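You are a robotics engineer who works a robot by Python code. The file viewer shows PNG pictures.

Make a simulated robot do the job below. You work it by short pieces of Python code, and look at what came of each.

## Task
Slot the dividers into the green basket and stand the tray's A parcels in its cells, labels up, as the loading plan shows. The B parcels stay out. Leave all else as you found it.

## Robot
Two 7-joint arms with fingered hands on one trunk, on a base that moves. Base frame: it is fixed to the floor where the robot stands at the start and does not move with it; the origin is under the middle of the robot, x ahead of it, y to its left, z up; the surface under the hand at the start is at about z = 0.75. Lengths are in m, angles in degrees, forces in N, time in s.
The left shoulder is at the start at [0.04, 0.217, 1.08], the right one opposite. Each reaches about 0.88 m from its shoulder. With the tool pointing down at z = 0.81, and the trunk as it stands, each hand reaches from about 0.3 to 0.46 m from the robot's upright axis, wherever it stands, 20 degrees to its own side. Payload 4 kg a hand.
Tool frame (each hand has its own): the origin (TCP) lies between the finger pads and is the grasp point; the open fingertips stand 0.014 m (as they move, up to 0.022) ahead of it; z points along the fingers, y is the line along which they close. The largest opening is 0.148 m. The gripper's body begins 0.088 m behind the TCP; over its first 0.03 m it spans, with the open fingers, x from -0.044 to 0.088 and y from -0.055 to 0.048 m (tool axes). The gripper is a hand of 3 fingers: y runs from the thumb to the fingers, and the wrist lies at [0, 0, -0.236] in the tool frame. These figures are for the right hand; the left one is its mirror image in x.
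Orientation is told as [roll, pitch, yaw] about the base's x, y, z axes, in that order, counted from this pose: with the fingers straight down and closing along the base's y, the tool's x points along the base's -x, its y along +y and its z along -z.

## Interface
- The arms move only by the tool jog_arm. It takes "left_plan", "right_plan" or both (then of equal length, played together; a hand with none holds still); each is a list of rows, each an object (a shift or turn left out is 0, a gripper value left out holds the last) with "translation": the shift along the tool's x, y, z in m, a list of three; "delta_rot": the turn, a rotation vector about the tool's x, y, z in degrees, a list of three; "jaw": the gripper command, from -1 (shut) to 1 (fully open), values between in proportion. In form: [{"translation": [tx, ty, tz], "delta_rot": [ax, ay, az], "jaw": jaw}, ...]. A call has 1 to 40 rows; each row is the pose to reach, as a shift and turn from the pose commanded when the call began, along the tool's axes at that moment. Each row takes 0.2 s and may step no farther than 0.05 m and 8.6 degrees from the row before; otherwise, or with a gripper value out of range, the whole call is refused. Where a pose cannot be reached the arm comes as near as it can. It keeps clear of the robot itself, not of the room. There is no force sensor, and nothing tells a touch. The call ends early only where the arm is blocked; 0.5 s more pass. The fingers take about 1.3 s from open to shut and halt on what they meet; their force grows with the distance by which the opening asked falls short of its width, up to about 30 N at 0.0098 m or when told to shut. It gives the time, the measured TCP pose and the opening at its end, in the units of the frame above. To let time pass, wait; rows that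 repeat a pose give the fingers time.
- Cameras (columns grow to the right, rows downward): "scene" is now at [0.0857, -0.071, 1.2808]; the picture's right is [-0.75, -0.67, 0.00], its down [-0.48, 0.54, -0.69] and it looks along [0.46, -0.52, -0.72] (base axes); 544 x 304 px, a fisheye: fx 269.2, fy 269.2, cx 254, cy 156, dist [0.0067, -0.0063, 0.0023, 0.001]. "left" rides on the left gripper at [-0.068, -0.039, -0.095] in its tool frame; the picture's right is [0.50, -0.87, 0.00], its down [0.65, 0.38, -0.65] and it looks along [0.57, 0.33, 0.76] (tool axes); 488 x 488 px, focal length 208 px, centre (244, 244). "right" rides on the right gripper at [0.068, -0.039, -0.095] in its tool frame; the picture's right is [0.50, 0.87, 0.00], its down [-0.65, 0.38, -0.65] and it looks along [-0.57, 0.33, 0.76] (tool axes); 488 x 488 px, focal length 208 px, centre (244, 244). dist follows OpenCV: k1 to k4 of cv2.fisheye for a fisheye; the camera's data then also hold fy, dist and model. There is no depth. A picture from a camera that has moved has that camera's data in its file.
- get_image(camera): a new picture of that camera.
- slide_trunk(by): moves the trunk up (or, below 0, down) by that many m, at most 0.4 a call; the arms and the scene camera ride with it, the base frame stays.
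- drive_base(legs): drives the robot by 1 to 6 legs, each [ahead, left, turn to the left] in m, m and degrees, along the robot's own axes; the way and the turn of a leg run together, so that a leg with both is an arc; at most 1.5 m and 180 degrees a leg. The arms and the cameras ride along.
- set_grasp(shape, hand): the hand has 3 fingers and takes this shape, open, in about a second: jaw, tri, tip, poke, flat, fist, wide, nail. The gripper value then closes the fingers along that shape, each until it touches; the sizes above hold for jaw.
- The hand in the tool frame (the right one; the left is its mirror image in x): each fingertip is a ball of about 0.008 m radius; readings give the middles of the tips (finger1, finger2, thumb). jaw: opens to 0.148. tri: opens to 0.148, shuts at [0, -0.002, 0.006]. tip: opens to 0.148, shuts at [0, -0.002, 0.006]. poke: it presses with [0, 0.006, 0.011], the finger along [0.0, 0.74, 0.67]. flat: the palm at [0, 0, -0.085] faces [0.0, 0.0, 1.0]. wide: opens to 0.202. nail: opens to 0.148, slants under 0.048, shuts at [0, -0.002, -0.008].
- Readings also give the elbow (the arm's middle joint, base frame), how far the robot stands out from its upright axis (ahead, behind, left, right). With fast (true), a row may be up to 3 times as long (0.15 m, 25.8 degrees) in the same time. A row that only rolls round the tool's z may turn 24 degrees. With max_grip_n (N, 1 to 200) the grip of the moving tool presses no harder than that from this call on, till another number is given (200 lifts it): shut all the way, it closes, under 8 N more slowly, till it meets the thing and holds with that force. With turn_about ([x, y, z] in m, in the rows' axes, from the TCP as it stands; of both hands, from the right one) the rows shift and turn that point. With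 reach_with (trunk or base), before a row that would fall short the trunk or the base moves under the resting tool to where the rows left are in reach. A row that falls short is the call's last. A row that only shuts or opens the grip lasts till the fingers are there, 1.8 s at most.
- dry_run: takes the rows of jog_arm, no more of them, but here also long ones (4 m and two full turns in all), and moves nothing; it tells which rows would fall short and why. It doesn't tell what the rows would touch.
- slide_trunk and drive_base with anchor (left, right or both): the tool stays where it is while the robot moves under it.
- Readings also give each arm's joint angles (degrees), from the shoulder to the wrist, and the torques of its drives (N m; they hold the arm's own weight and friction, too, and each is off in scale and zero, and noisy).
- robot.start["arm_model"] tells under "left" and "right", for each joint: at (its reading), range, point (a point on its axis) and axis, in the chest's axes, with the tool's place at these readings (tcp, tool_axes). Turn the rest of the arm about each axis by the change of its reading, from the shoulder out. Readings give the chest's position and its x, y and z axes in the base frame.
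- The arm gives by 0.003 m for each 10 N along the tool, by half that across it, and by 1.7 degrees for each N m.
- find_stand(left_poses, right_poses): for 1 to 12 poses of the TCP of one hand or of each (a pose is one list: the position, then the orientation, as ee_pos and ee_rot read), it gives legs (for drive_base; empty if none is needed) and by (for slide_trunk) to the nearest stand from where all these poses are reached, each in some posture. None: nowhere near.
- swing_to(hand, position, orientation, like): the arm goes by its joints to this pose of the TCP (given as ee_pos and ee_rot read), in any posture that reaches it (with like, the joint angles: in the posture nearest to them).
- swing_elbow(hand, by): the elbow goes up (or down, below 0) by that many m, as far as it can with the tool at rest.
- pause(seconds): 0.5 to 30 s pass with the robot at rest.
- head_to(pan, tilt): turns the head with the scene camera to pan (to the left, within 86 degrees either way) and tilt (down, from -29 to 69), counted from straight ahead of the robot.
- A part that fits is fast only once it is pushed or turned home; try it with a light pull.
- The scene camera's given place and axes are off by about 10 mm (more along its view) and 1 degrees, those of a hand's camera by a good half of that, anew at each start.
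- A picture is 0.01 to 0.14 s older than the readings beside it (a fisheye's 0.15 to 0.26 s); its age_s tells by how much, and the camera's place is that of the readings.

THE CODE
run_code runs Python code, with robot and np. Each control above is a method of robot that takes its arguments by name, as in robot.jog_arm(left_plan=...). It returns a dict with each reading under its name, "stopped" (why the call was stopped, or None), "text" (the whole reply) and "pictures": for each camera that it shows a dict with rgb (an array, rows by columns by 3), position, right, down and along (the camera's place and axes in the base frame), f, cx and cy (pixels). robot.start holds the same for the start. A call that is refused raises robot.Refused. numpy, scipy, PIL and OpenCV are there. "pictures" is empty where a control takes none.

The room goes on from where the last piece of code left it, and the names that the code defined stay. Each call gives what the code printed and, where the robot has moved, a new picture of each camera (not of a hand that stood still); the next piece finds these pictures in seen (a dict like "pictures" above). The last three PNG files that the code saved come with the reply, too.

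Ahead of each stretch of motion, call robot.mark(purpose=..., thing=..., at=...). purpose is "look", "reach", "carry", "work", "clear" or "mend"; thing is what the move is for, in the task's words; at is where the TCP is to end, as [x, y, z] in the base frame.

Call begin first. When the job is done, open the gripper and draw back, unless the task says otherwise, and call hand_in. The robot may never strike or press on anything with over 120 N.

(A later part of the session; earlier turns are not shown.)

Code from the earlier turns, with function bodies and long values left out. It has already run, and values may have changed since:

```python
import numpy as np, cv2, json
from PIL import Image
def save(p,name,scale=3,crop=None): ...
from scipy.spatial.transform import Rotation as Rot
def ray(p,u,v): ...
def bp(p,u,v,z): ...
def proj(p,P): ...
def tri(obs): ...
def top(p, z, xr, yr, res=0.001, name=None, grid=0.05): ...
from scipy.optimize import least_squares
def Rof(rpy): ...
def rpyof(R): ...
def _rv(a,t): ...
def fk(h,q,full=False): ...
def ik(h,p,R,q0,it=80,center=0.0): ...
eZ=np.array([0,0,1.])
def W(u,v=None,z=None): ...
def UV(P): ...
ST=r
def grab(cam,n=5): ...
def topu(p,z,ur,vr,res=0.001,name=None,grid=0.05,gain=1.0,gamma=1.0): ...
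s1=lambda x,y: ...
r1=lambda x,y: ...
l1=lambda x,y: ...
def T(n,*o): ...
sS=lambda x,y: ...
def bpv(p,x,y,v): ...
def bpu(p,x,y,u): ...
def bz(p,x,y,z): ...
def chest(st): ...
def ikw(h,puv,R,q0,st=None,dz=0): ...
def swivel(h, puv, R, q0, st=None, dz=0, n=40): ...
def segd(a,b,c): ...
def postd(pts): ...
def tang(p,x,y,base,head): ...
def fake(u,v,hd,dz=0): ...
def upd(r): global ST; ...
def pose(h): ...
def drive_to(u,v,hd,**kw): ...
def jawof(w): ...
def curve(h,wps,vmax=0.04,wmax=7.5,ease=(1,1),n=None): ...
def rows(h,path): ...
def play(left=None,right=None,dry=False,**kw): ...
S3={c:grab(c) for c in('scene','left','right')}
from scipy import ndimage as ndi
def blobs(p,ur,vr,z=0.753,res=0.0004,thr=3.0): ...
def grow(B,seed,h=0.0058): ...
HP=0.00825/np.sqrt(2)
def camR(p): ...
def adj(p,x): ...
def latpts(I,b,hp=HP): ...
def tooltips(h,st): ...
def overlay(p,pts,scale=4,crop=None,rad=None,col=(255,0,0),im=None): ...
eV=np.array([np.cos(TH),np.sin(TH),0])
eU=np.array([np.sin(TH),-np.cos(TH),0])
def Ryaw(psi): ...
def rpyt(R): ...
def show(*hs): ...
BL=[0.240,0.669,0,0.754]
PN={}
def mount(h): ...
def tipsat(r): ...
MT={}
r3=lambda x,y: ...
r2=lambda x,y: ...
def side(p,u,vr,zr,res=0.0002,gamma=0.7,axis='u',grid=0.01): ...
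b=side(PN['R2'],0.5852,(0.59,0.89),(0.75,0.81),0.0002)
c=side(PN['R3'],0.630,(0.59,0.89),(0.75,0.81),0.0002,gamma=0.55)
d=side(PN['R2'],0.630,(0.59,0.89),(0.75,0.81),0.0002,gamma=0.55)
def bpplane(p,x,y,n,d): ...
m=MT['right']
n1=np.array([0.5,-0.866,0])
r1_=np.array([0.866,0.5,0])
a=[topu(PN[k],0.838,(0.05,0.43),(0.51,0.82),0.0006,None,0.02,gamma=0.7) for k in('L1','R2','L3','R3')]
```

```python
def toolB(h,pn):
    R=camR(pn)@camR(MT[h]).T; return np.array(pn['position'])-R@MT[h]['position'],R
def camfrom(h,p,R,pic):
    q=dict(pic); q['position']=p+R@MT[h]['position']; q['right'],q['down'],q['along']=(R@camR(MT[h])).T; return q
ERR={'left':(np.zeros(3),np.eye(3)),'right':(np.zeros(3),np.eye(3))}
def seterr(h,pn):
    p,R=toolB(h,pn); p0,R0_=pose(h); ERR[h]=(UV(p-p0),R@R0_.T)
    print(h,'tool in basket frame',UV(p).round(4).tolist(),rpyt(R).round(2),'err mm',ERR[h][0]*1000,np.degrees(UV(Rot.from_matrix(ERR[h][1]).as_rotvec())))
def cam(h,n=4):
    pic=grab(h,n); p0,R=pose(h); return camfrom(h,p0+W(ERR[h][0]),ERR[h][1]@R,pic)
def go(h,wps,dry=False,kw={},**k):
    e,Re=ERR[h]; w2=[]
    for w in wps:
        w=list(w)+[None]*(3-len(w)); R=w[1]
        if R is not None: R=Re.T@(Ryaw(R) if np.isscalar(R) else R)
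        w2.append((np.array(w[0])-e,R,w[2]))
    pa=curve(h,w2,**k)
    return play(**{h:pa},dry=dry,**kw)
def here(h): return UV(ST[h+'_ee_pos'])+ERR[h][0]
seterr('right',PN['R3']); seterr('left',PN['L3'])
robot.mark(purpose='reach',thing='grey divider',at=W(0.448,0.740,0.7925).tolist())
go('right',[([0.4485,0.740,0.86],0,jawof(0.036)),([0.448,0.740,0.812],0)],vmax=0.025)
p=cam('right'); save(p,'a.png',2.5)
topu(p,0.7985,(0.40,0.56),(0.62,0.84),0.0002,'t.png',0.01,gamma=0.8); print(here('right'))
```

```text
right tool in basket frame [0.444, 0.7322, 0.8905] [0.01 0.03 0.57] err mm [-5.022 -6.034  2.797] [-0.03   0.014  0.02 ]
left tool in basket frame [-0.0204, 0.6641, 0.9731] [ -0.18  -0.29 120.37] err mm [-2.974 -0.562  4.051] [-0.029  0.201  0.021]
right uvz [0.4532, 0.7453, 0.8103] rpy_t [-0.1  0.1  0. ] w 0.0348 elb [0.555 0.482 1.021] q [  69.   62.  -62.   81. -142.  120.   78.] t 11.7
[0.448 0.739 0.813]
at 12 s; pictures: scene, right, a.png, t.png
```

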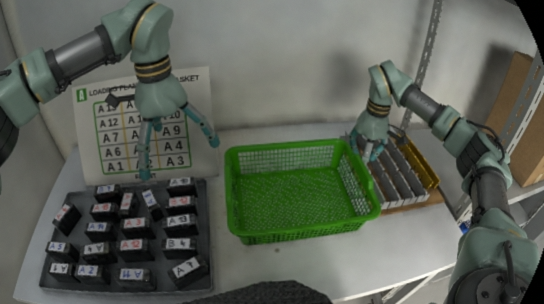

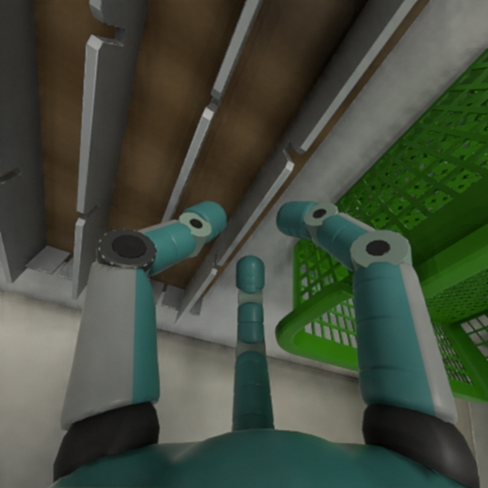

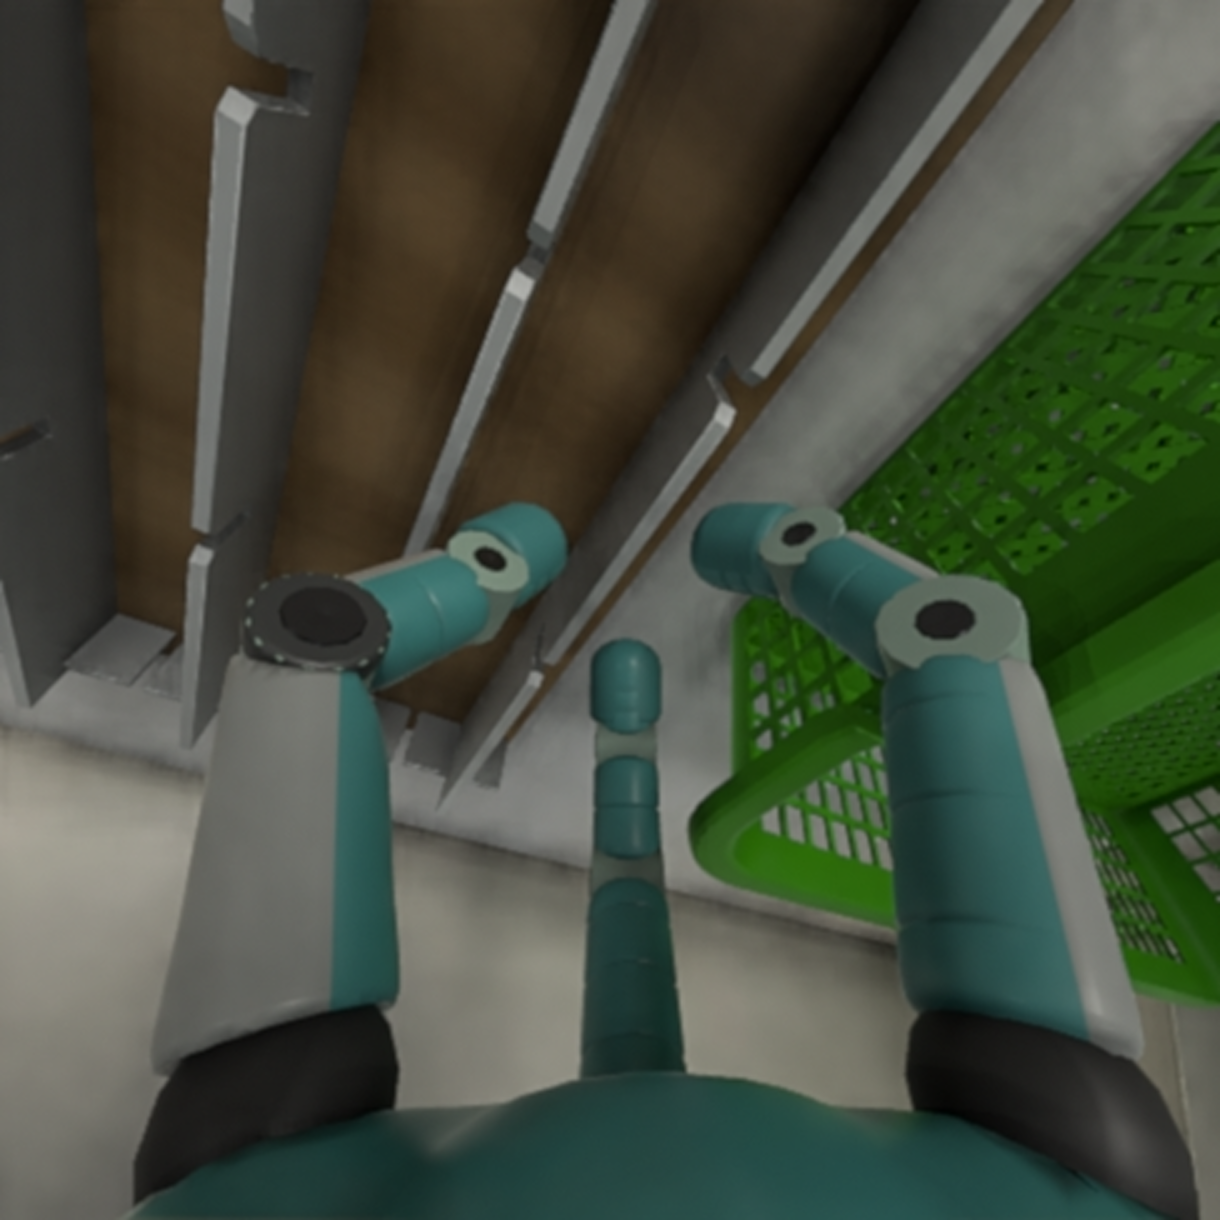

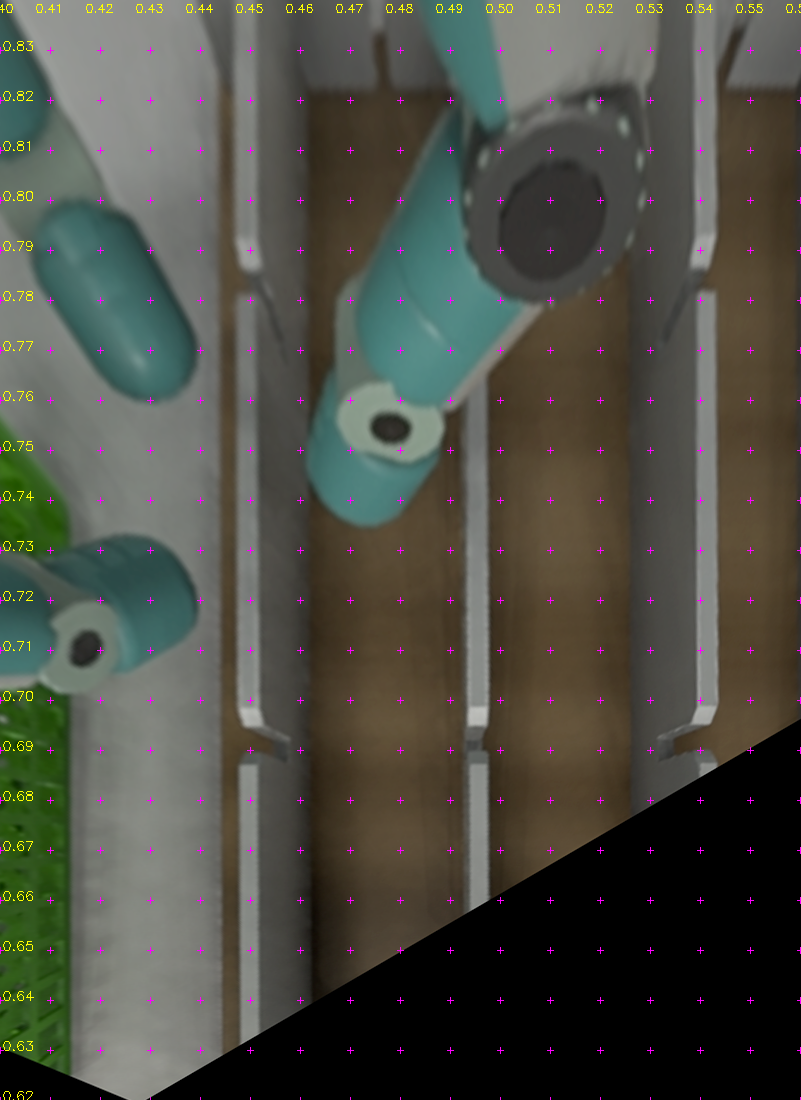

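```python
def grip(h,wps,jaw=-1.0,kw={},**k):
    e,Re=ERR[h]; w2=[]
    for w in wps:
        w=list(w)+[None]*(3-len(w)); R=w[1]
        if R is not None: R=Re.T@(Ryaw(R) if np.isscalar(R) else R)
        w2.append((np.array(w[0])-e,R,w[2]))
    pa=curve(h,w2,**k); pa.append((pa[-1][0],pa[-1][1],jaw))
    return play(**{h:pa},**kw)
r=grip('right',[([0.4475,0.740,0.7925],0)],vmax=0.015)
print(r['right_fingertips'])
G1=cam('right'); save(G1,'a.png',2.5)
topu(G1,0.7985,(0.40,0.56),(0.62,0.84),0.0002,'t.png',0.01,gamma=0.8); print(here('right'))
```

```text
right uvz [0.4528, 0.7466, 0.788] rpy_t [-0.1  0.1  0. ] w 0.0035 elb [0.556 0.485 1.013] q [  66.   61.  -61.   80. -142.  116.   79.] t 14.2
[[0.0063, 0.0043, 0.0043], [-0.0052, 0.0054, 0.0047], [-0.0002, -0.009, 0.0059]]
[0.448 0.741 0.791]
at 14 s; pictures: scene, right, a.png, t.png
```

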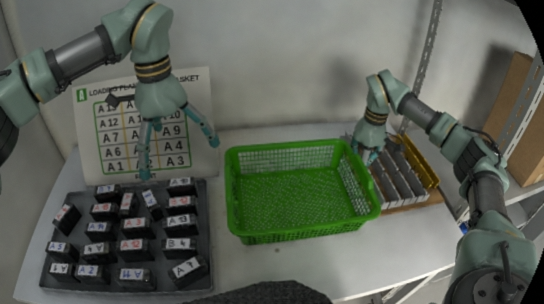

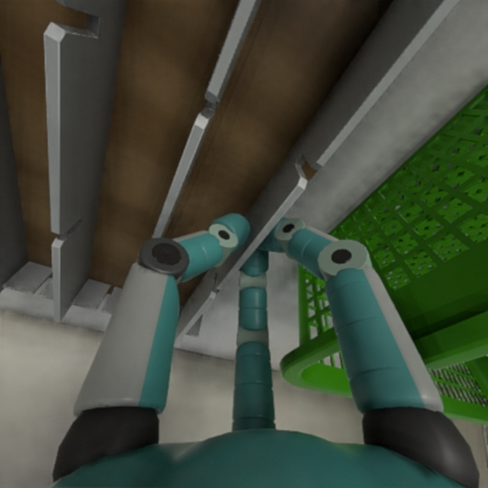

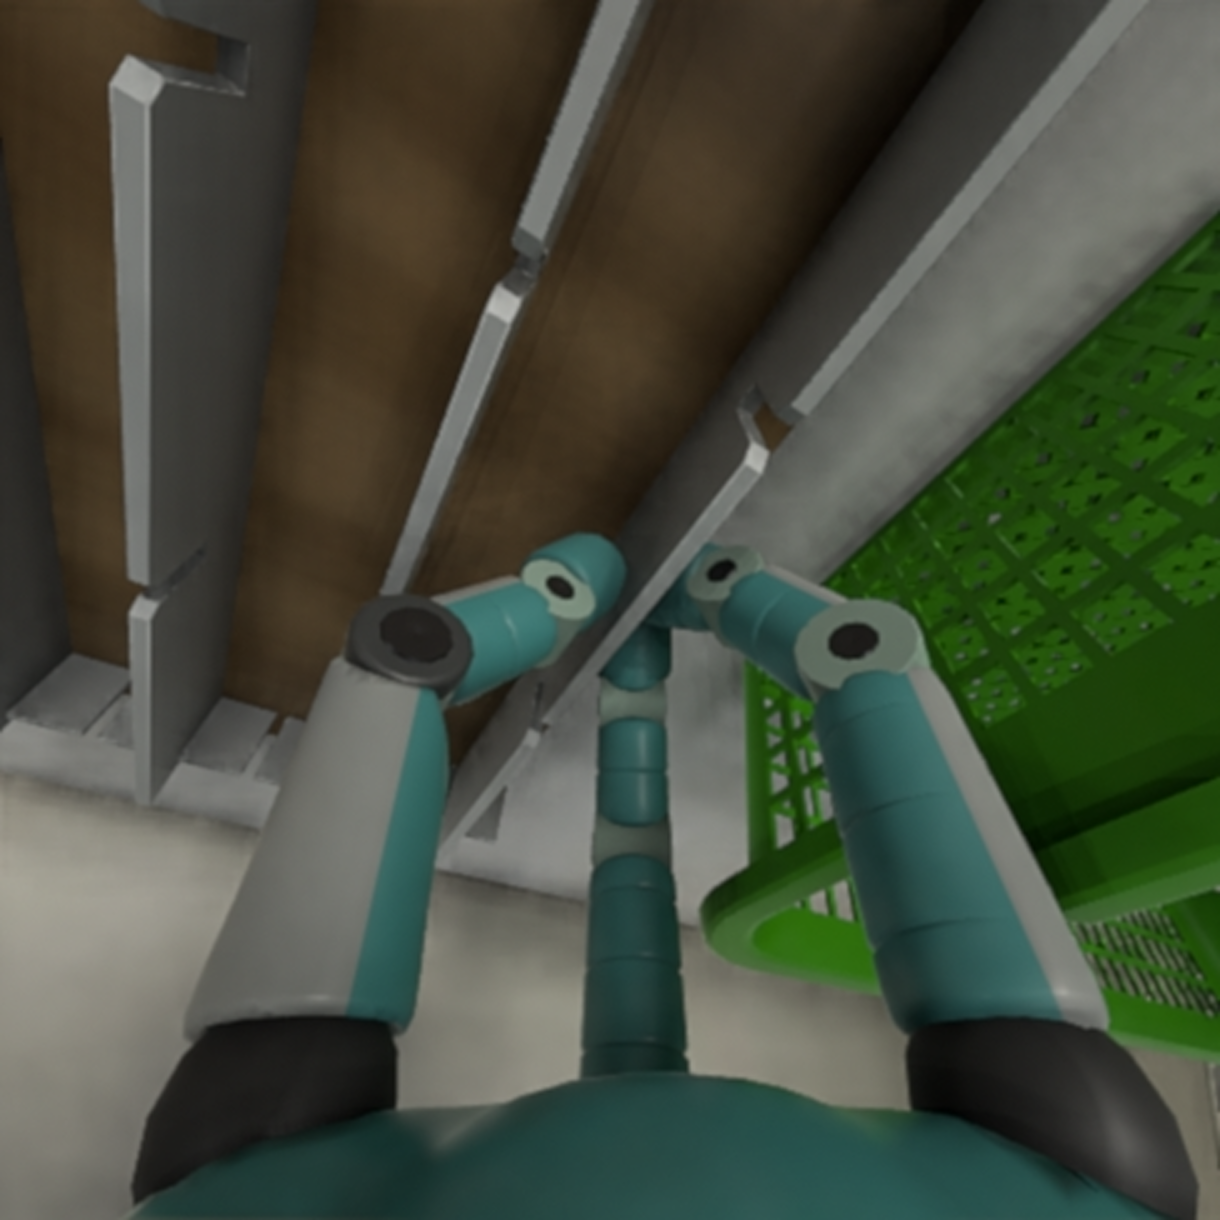

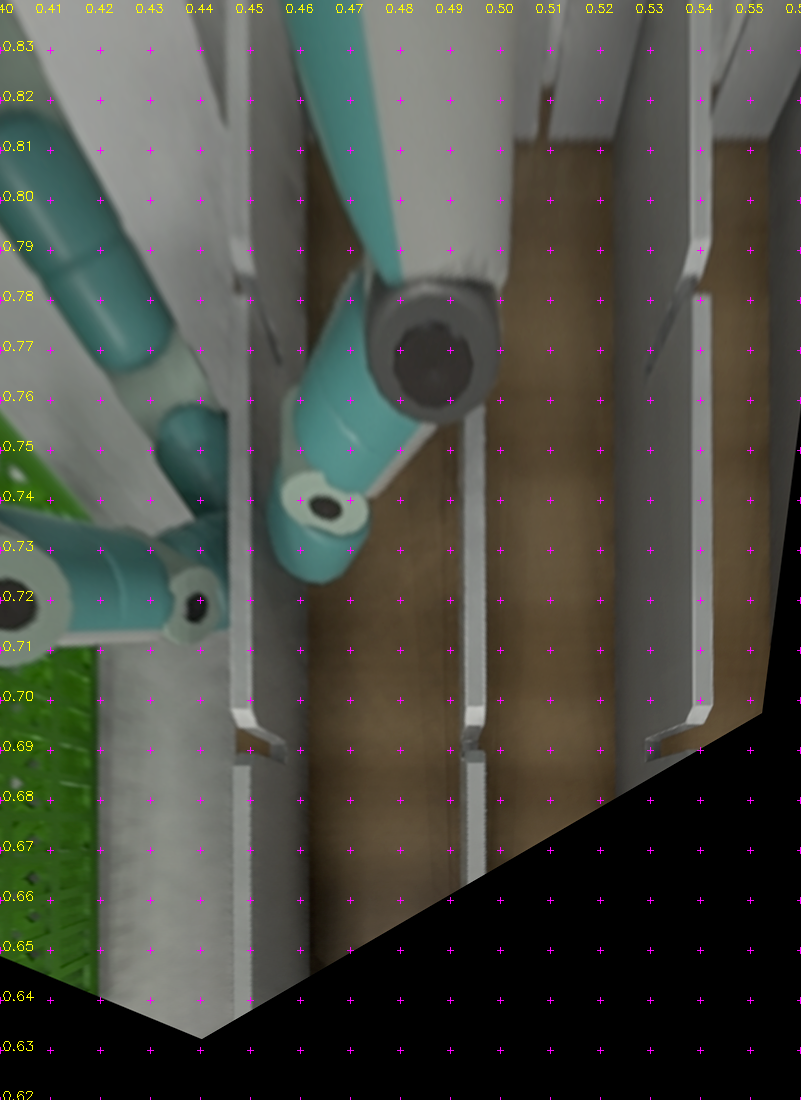

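```python
GV=[0.666+k*0.0428 for k in(-1.5,-0.5,0.5,1.5)]
robot.mark(purpose='carry',thing='grey divider',at=W(0.240,GV[0],0.787).tolist())
wp=[([0.449,0.740,0.83],0),([0.445,0.738,0.895],2),([0.34,0.67,0.915],48),([0.243,GV[0],0.895],89),([0.240,GV[0]-0.002,0.862],90)]
print(go('right',wp,dry=True,vmax=0.035))
r=go('right',wp,vmax=0.035)
print(r['right_fingertips'])
P1=cam('right'); save(P1,'a.png',2.5)
topu(P1,0.754,(0.08,0.41),(0.54,0.79),0.0003,'t.png',0.05,gamma=0.7); print(here('right'))
```

```text
every row is in reach
right fingertips at the last pose, as now bent (base frame): [[0.454, -0.467, 0.855], [0.459, -0.457, 0.854], [0.47, -0.467, 0.853]]
right uvz [0.2443, 0.6039, 0.8592] rpy_t [-0.  -0.3 89.6] w 0.0031 elb [0.512 0.529 1.05 ] q [  81.   53.  -74.  122. -134.  124.   38.] t 18.2
[[0.0055, 0.0046, 0.0036], [-0.0052, 0.0054, 0.0047], [-0.0002, -0.009, 0.0059]]
[0.239 0.598 0.862]
at 18 s; pictures: scene, right, a.png, t.png
```

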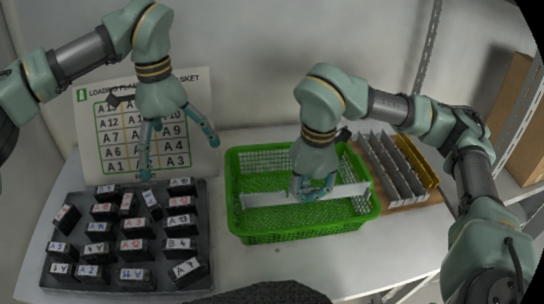

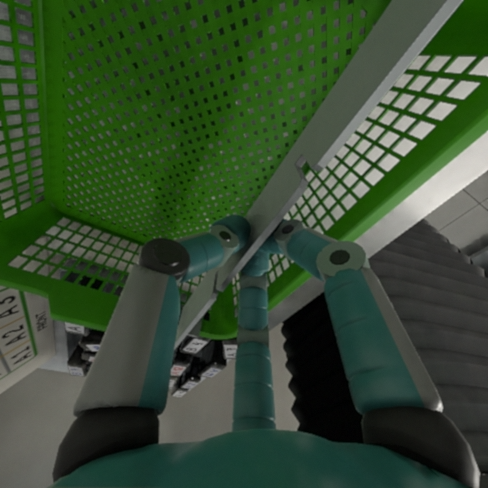

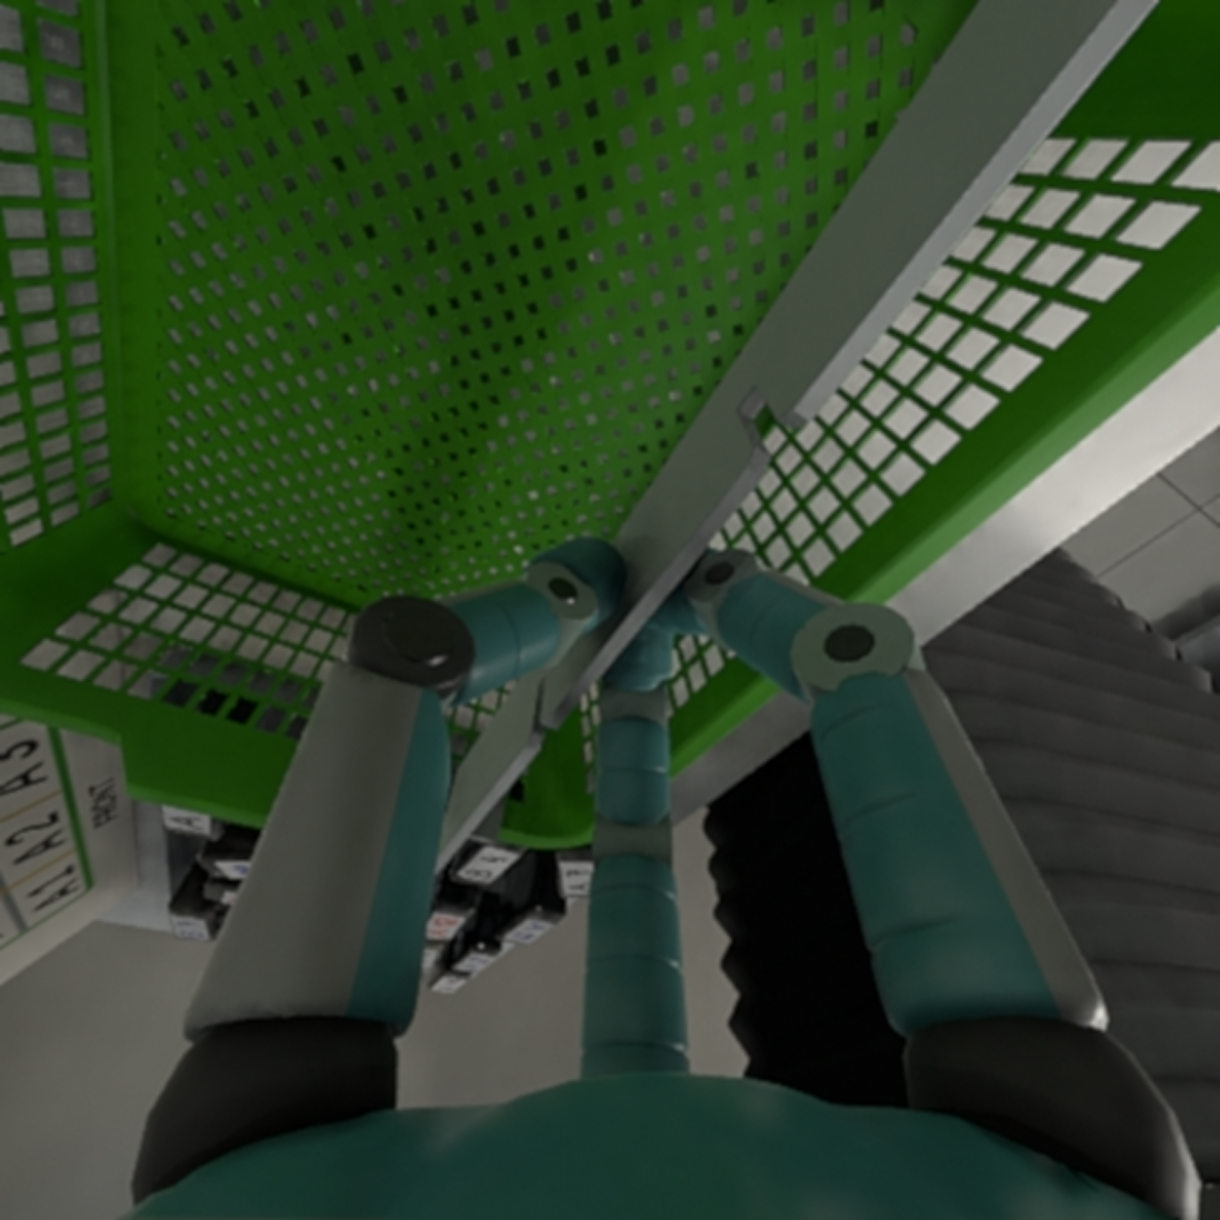

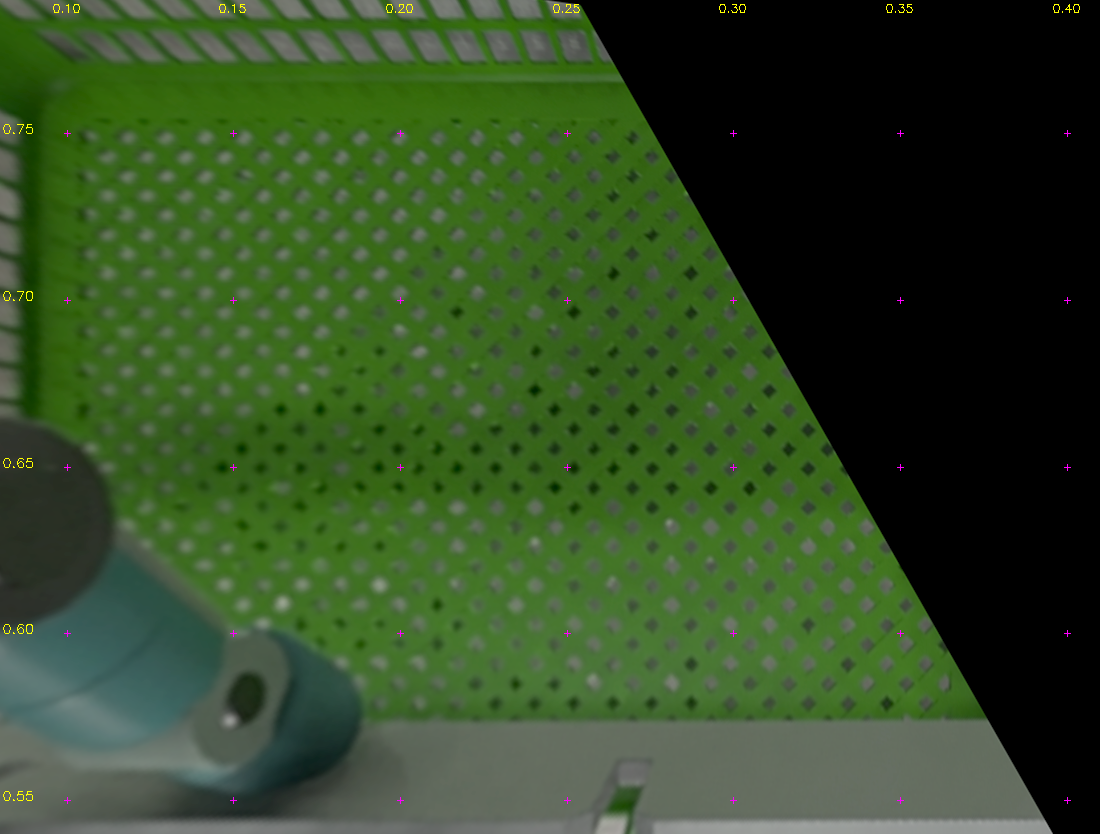

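```python
def blobs2(p,ur=(0.098,0.382),vr=(0.558,0.774),z=0.754,res=0.0004,thr=2.0):
    im=topu(p,z,ur,vr,res,None,0).astype(np.float32)
    s=-(im[...,1]-0.5*im[...,0]-0.5*im[...,2])
    d=cv2.GaussianBlur(s,(0,0),0.0012/res)-cv2.GaussianBlur(s,(0,0),0.003/res)
    g=cv2.GaussianBlur(im,(0,0),0.002/res); green=(g[...,1]>1.2*g[...,0])&(g[...,1]>1.45*g[...,2])
    green=ndi.binary_closing(green,np.ones((9,9))); green=ndi.binary_erosion(green,np.ones((15,15)),border_value=1)
    mx=(d==ndi.maximum_filter(d,size=int(0.006/res)))&(d>thr)&green
    out=[]
    for i,j in zip(*np.nonzero(mx)):
        if 1<i<d.shape[0]-2 and 1<j<d.shape[1]-2:
            di=0.5*(d[i-1,j]-d[i+1,j])/(d[i-1,j]-2*d[i,j]+d[i+1,j]); dj=0.5*(d[i,j-1]-d[i,j+1])/(d[i,j-1]-2*d[i,j]+d[i,j+1])
            out.append([ur[0]+(j+dj+0.5)*res,vr[1]-(i+di+0.5)*res])
    return np.array(out)
def nearest(B,sh=(0,0)):
    q=(B+sh-BL[:2])/HP; a=np.round((q[:,0]+q[:,1]-1)/2); b=np.round((q[:,0]-q[:,1]-1)/2); I=np.c_[a+b+1,a-b]
    return I,np.linalg.norm(q-I,axis=1)*HP
def locate(p,sh=(0,0),verbose=True):
    """camera pose from the floor holes; sh = expected shift of the camera in u,v"""
    p=dict(p); p['position']=p['position']+W(sh[0],sh[1],0); p00=p
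    B=blobs2(p); px=proj(p,B[:,:1]*eU+B[:,1:]*eV+0.754*eZ)
    c=UV(p['position'])[:2]; wgt=np.exp(-np.sum((B-c)**2,1)/0.15**2)
    best=max(((np.sum(wgt*np.exp(-(nearest(B,(a,b))[1]/0.001)**2))*(1-0.15*(a*a+b*b)/0.006**2),a,b) for a in np.arange(-0.006,0.0061,0.0005) for b in np.arange(-0.006,0.0061,0.0005)))
    p=dict(p); p['position']=p['position']+W(best[1],best[2],0); x=np.zeros(6)
    for tol in(0.0018,0.0015,0.0012,0.001):
        q=adj(p,x); B=np.array([UV(bp(q,u,v,0.754))[:2] for u,v in px]); I,d=nearest(B)
        m=(d<tol)&(np.abs(I[:,0])<=21)&(I[:,1]>=-16)&(I[:,1]<=15)
        s=least_squares(lambda x:np.r_[(proj(adj(p,x),latpts(I[m],BL))-px[m]).ravel(),x[:3]/0.005*0.3,x[3:]/0.005*0.3],x,loss='soft_l1',f_scale=0.3); x=s.x
    q=adj(p,x); a=d<0.0015
    if verbose: print('locate: n',m.sum(),'of',len(B),'rms',np.sqrt(np.mean(s.fun**2)).round(2),'shift mm',UV(q['position']-p00['position'])*1000+[sh[0]*1000,sh[1]*1000,0],'deg',np.degrees(UV(camR(p)@x[3:])),'i',I[a,0].min(),I[a,0].max(),'j',I[a,1].min(),I[a,1].max())
    return q
def bview(p,z,name=None,res=0.0003,ur=(0.08,0.41),vr=(0.54,0.79),lines=()):
    im=topu(p,z,ur,vr,res,None,0.05,gamma=0.7)
    f=lambda u,v:(int(round((u-ur[0])/res)),int(round((vr[1]-v)/res)))
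    if z<0.76: cv2.rectangle(im,f(0.1105,0.7615),f(0.370,0.5695),(255,0,0),1)
    for a,b in lines: cv2.line(im,f(*a),f(*b),(255,0,0),1)
    if name: Image.fromarray(im).save(name)
    return im
P1c=locate(P1,(0.0055,0.0075)); seterr('right',P1c); bview(P1c,0.754,'t.png')
Lnow=grab('left'); d=np.abs(Lnow['rgb'].astype(int)-S3['left']['rgb']).sum(2)
Image.fromarray(np.hstack([cv2.resize(x[190:370,130:360],None,fx=3,fy=3,interpolation=cv2.INTER_CUBIC) for x in(Lnow['rgb'],np.dstack([np.clip(d*2,0,255).astype(np.uint8)]*3))])).save('b.png')
```

```text
locate: n 506 of 532 rms 0.2 shift mm [ 5.078  7.848 -0.479] deg [0.042 0.011 0.024] i -22.0 23.0 j -14.0 16.0
right tool in basket frame [0.2443, 0.6057, 0.8615] [-0.01 -0.32 89.59] err mm [0.056 1.854 2.299] [0.013 0.025 0.044]
at 18 s; pictures: t.png, b.png
```

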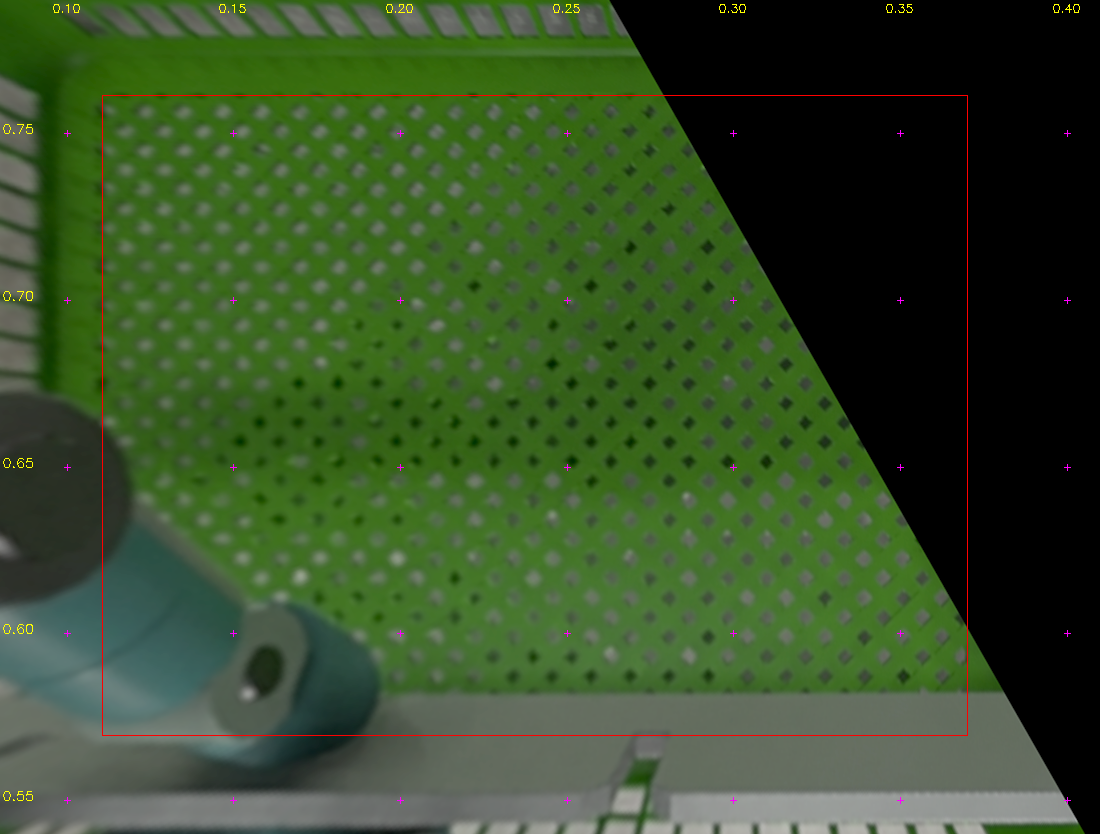

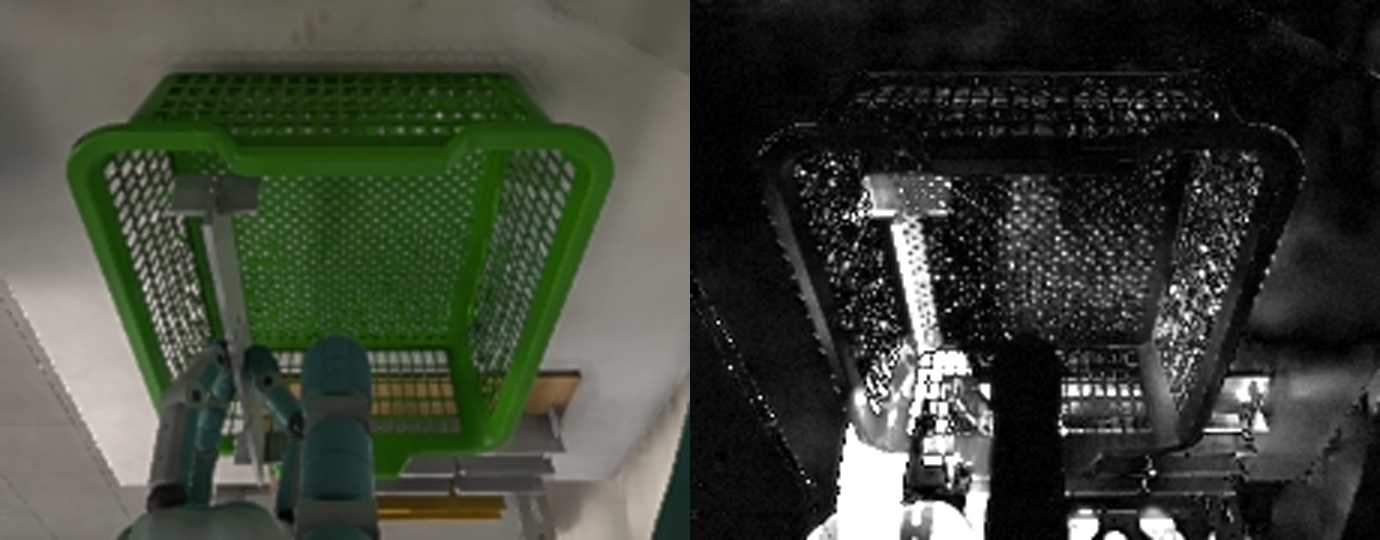

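```python
GH=0.0395; GT=0.002; GS=0.0467
def grey_edges(sy):
    """edge segments of a grey divider in its own frame (X along, Y across, Z up); sy = side that faces the camera"""
    E=[];y=sy*GT
    for a,b in((-0.135,-GS-0.007),(-GS+0.007,GS-0.007),(GS+0.007,0.135)):
        E.append(([a,-y,GH],[b,-y,GH])); E.append(([a,y,GH],[b,y,GH]))
    E.append(([-0.13,y,0],[0.13,y,0]))
    for c in(-GS,GS):
        for s in(-1,1):
            E.append(([c+s*0.0055,-GT,GH],[c+s*0.0055,GT,GH]))
            E.append(([c+s*0.0025,y,GH-0.003],[c+s*0.0025,y,GH-0.0205])); E.append(([c+s*0.0055,y,GH],[c+s*0.0025,y,GH-0.003]))
        E.append(([c-0.0025,y,GH-0.0205],[c+0.0025,y,GH-0.0205]))
    return np.array(E,float)
def place(E,x):
    """x = u,v,z, rot about u,v,z (deg)"""
    R=Rot.from_rotvec(np.radians(x[3:6])).as_matrix() if len(x)==6 else Rot.from_rotvec(np.radians(x[3:6])).as_matrix()@Rot.from_euler('z',x[6],degrees=True).as_matrix()
    Q=E@R.T+x[:3]; return Q[...,:1]*eU+Q[...,1:2]*eV+Q[...,2:]*eZ
def draw(p,segs,crop=(0,0,488,488),scale=3,gamma=0.7,col=(255,0,0),im=None):
    if im is None:
        im=cv2.resize(p['rgb'][crop[1]:crop[3],crop[0]:crop[2]],None,fx=scale,fy=scale,interpolation=cv2.INTER_CUBIC); im=(255*(im/255.)**gamma).astype(np.uint8)
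    for a,b in segs:
        t=np.linspace(0,1,12)[:,None]; P=a+t*(b-a); P=P[(P-p['position'])@p['along']>0.01]
        if len(P)>1: cv2.polylines(im,[np.round(((proj(p,P)-crop[:2])*scale-0.5)*16).astype(np.int32)],False,col,1,cv2.LINE_AA,4)
    return im
def intool(h,pic): return camfrom(h,np.zeros(3),Ryaw(90),pic)
a=[topu(intool('right',q),0.007,(-0.08,0.11),(-0.02,0.025),0.000125,None,0.01,gamma=0.6) for q in(G1,P1)]
b=[side(intool('right',q),0.004,(-0.08,0.11),(-0.04,0.015),0.000125,axis='v',gamma=0.6) for q in(G1,P1)]
Image.fromarray(np.vstack(a+b)).save('t.png')
```

```text
at 18 s; pictures: t.png
```

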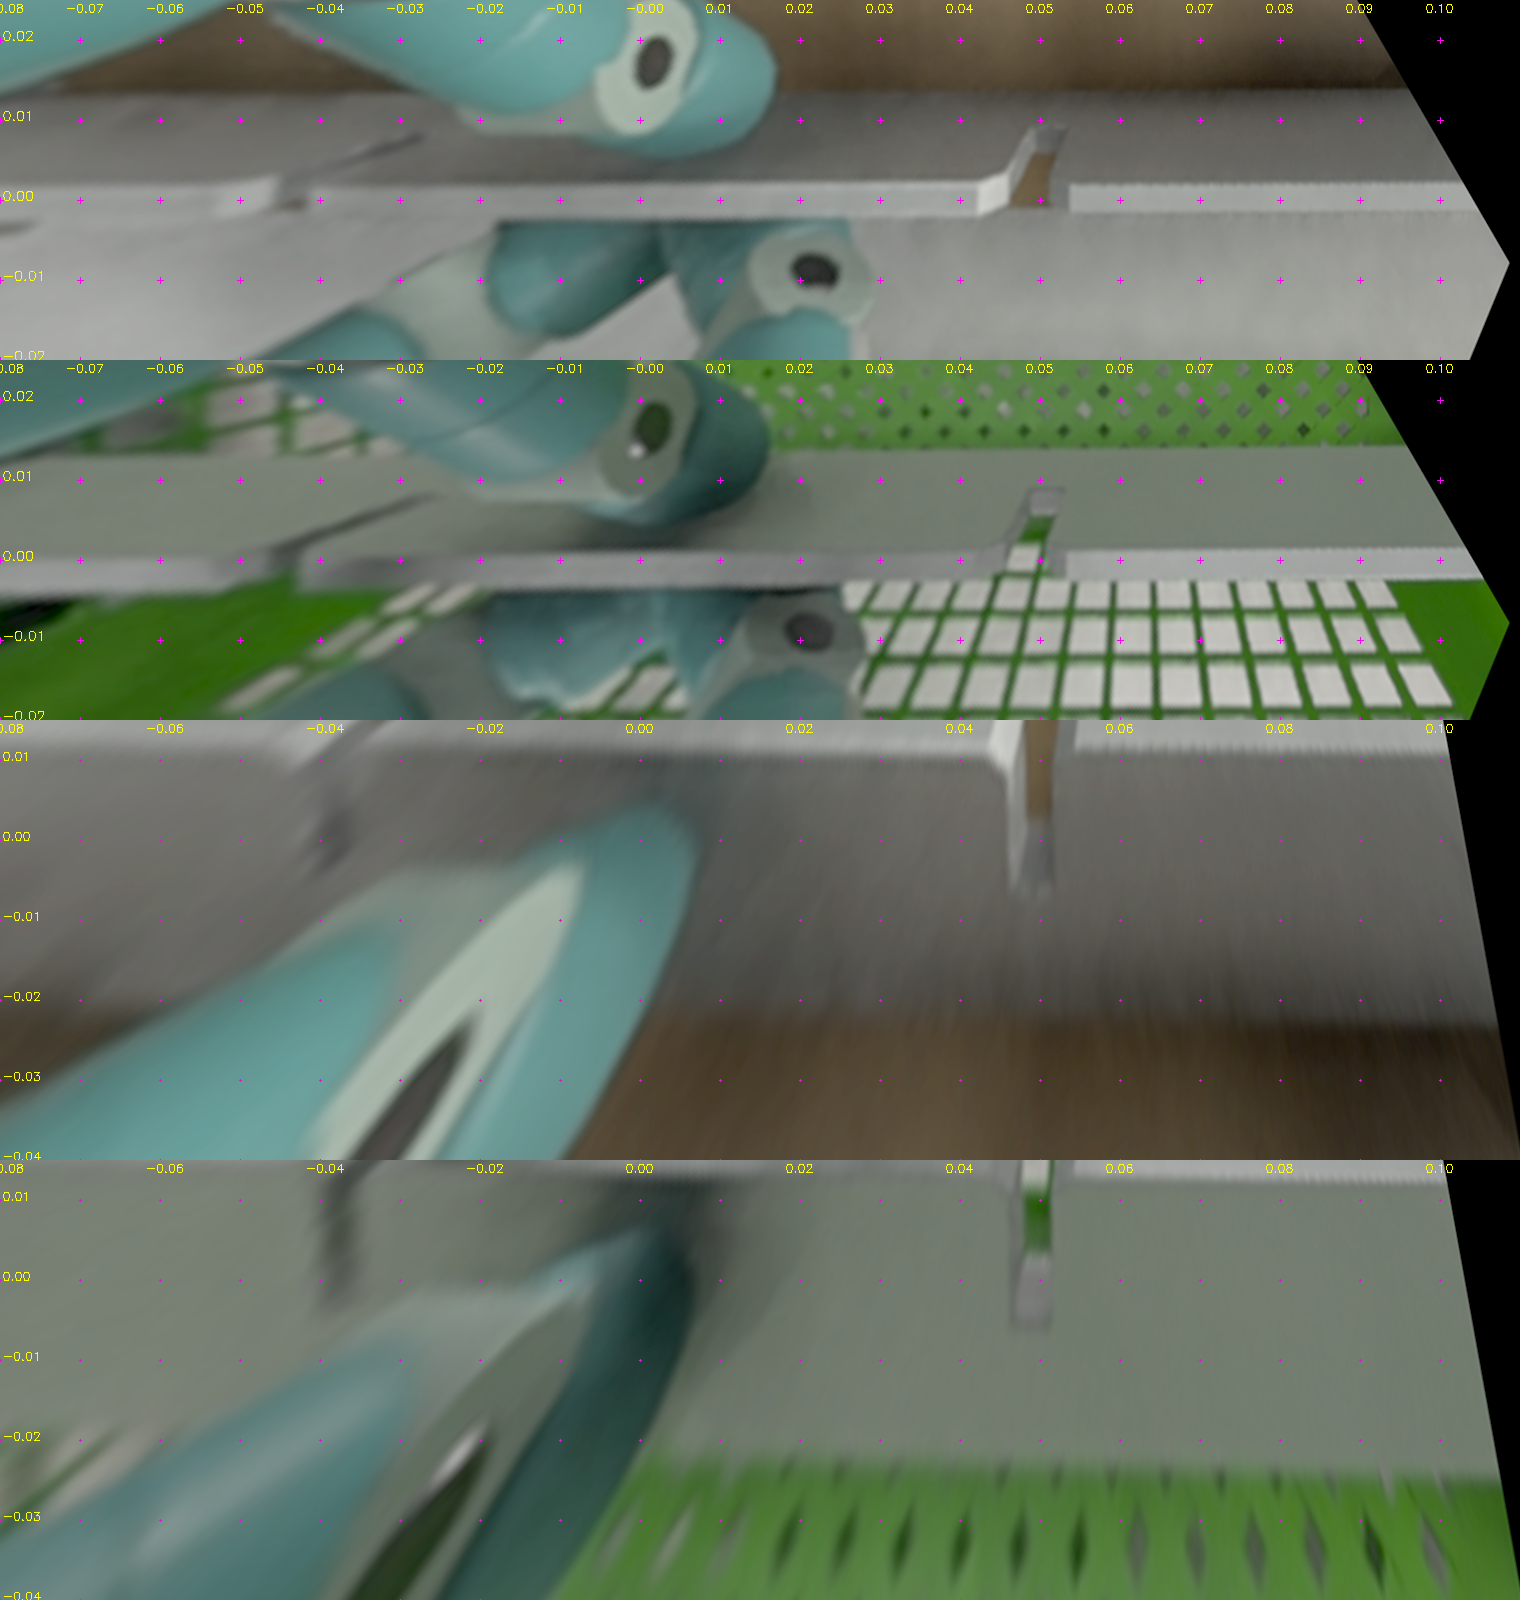

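```python
def rel(h,wps,jaw=None,kw={},**k):
    """move by small amounts from the commanded pose: wps = (du,dv,dz,dyaw[,jaw])"""
    p0,R=pose(h); w2=[(UV(p0)+np.array(w[:3]),Rot.from_euler('z',w[3],degrees=True).as_matrix()@R,w[4] if len(w)>4 else None) for w in wps]
    pa=curve(h,w2,**k)
    if jaw is not None: pa.append((pa[-1][0],pa[-1][1],jaw))
    return play(**{h:pa},**kw)
go('right',[([0.2395,0.6025,0.835],89.5),([0.2395,0.6023,0.793],89.5)],vmax=0.015)
P2=locate(cam('right')); seterr('right',P2)
def gview(p,zt,vc,name='t.png'):
    ls=[((u,0.54),(u,0.79)) for u in(0.240-GS,0.240+GS)]+[((0.08,v+s),(0.41,v+s)) for v in GV for s in(-0.002,0.002)]
    a=bview(p,zt,None,0.00015,(0.14,0.37),vc,ls); b=cv2.resize(bview(p,0.754),None,fx=0.6,fy=0.6,interpolation=cv2.INTER_AREA)
    c=cv2.resize(p['rgb'],(b.shape[0],b.shape[0])); b=np.hstack([b,c]); b=np.pad(b,((0,0),(0,max(0,a.shape[1]-b.shape[1])),(0,0)))[:,:a.shape[1]]
    Image.fromarray(np.vstack([a,b])).save(name)
gview(P2,here('right')[2]+0.0083,(0.575,0.63))
```

```text
right uvz [0.2394, 0.6038, 0.7908] rpy_t [-0.2  0.2 89.6] w 0.0031 elb [0.507 0.524 1.012] q [  72.   52.  -77.  122. -140.  117.   42.] t 19.9
locate: n 362 of 402 rms 0.36 shift mm [-1.026 -1.845  0.977] deg [ 0.028 -0.046 -0.047] i -22.0 20.0 j -17.0 16.0
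right tool in basket frame [0.2385, 0.6039, 0.794] [-0.24  0.22 89.65] err mm [-0.929  0.107  3.204] [ 0.04  -0.021 -0.003]
at 20 s; pictures: scene, right, t.png
```

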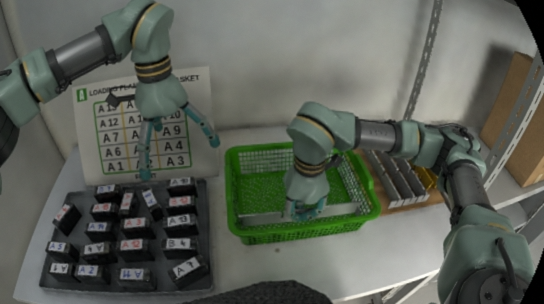

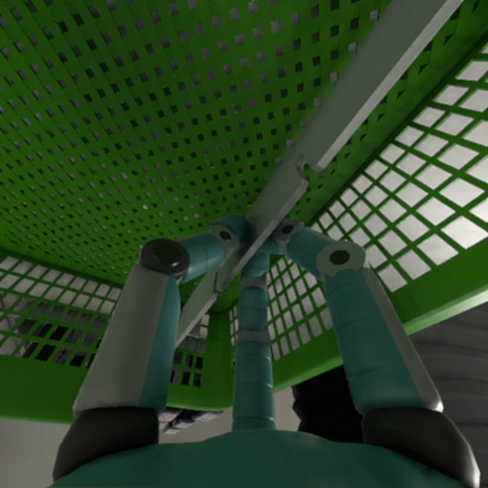

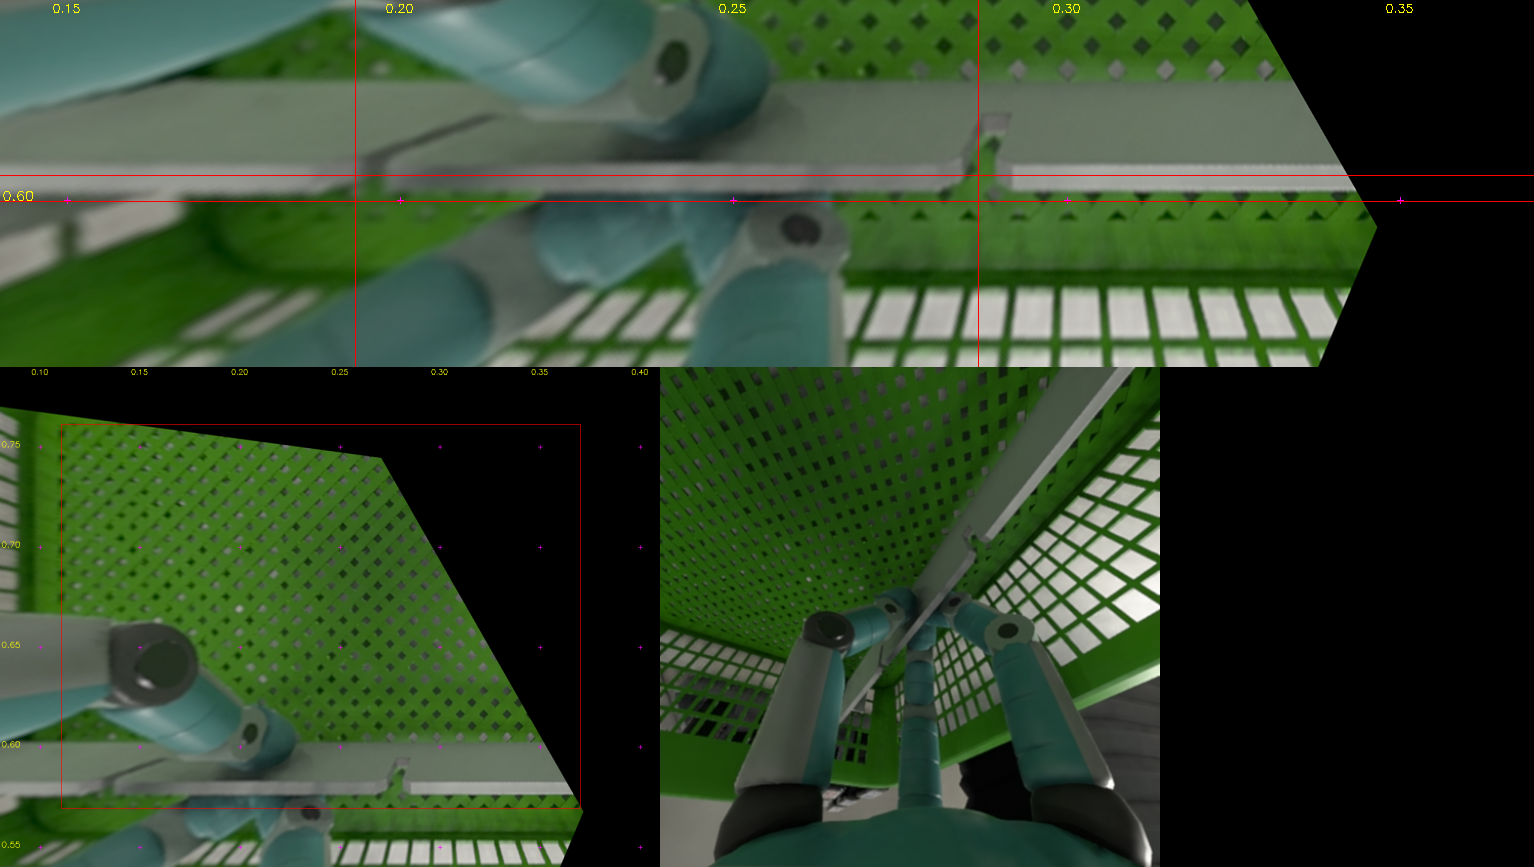

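```python
rel('right',[(0.0007,-0.0014,-0.004,0),(0.0007,-0.0014,-0.0075,0)],vmax=0.006)
P3=locate(cam('right')); seterr('right',P3); print(ST['right_fingertips'],ST['right_joint torques'])
gview(P3,0.795,(0.575,0.63))
```

```text
right uvz [0.2396, 0.602, 0.7827] rpy_t [-0.2  0.2 89.6] w 0.0031 elb [0.507 0.521 1.005] q [  71.   52.  -77.  122. -140.  116.   43.] t 20.8
locate: n 343 of 379 rms 0.43 shift mm [ 0.943 -0.18   0.117] deg [ 0.08  -0.023 -0.04 ] i -23.0 21.0 j -18.0 16.0
right tool in basket frame [0.2397, 0.6021, 0.7859] [-0.32  0.24 89.61] err mm [0.023 0.099 3.238] [ 0.12  -0.044 -0.043]
[[0.0055, 0.0046, 0.0036], [-0.0052, 0.0054, 0.0047], [-0.0002, -0.009, 0.0059]] [12.85, 2.23, 6.0, 1.01, -0.12, -0.07, -0.09]
at 21 s; pictures: scene, right, t.png
```

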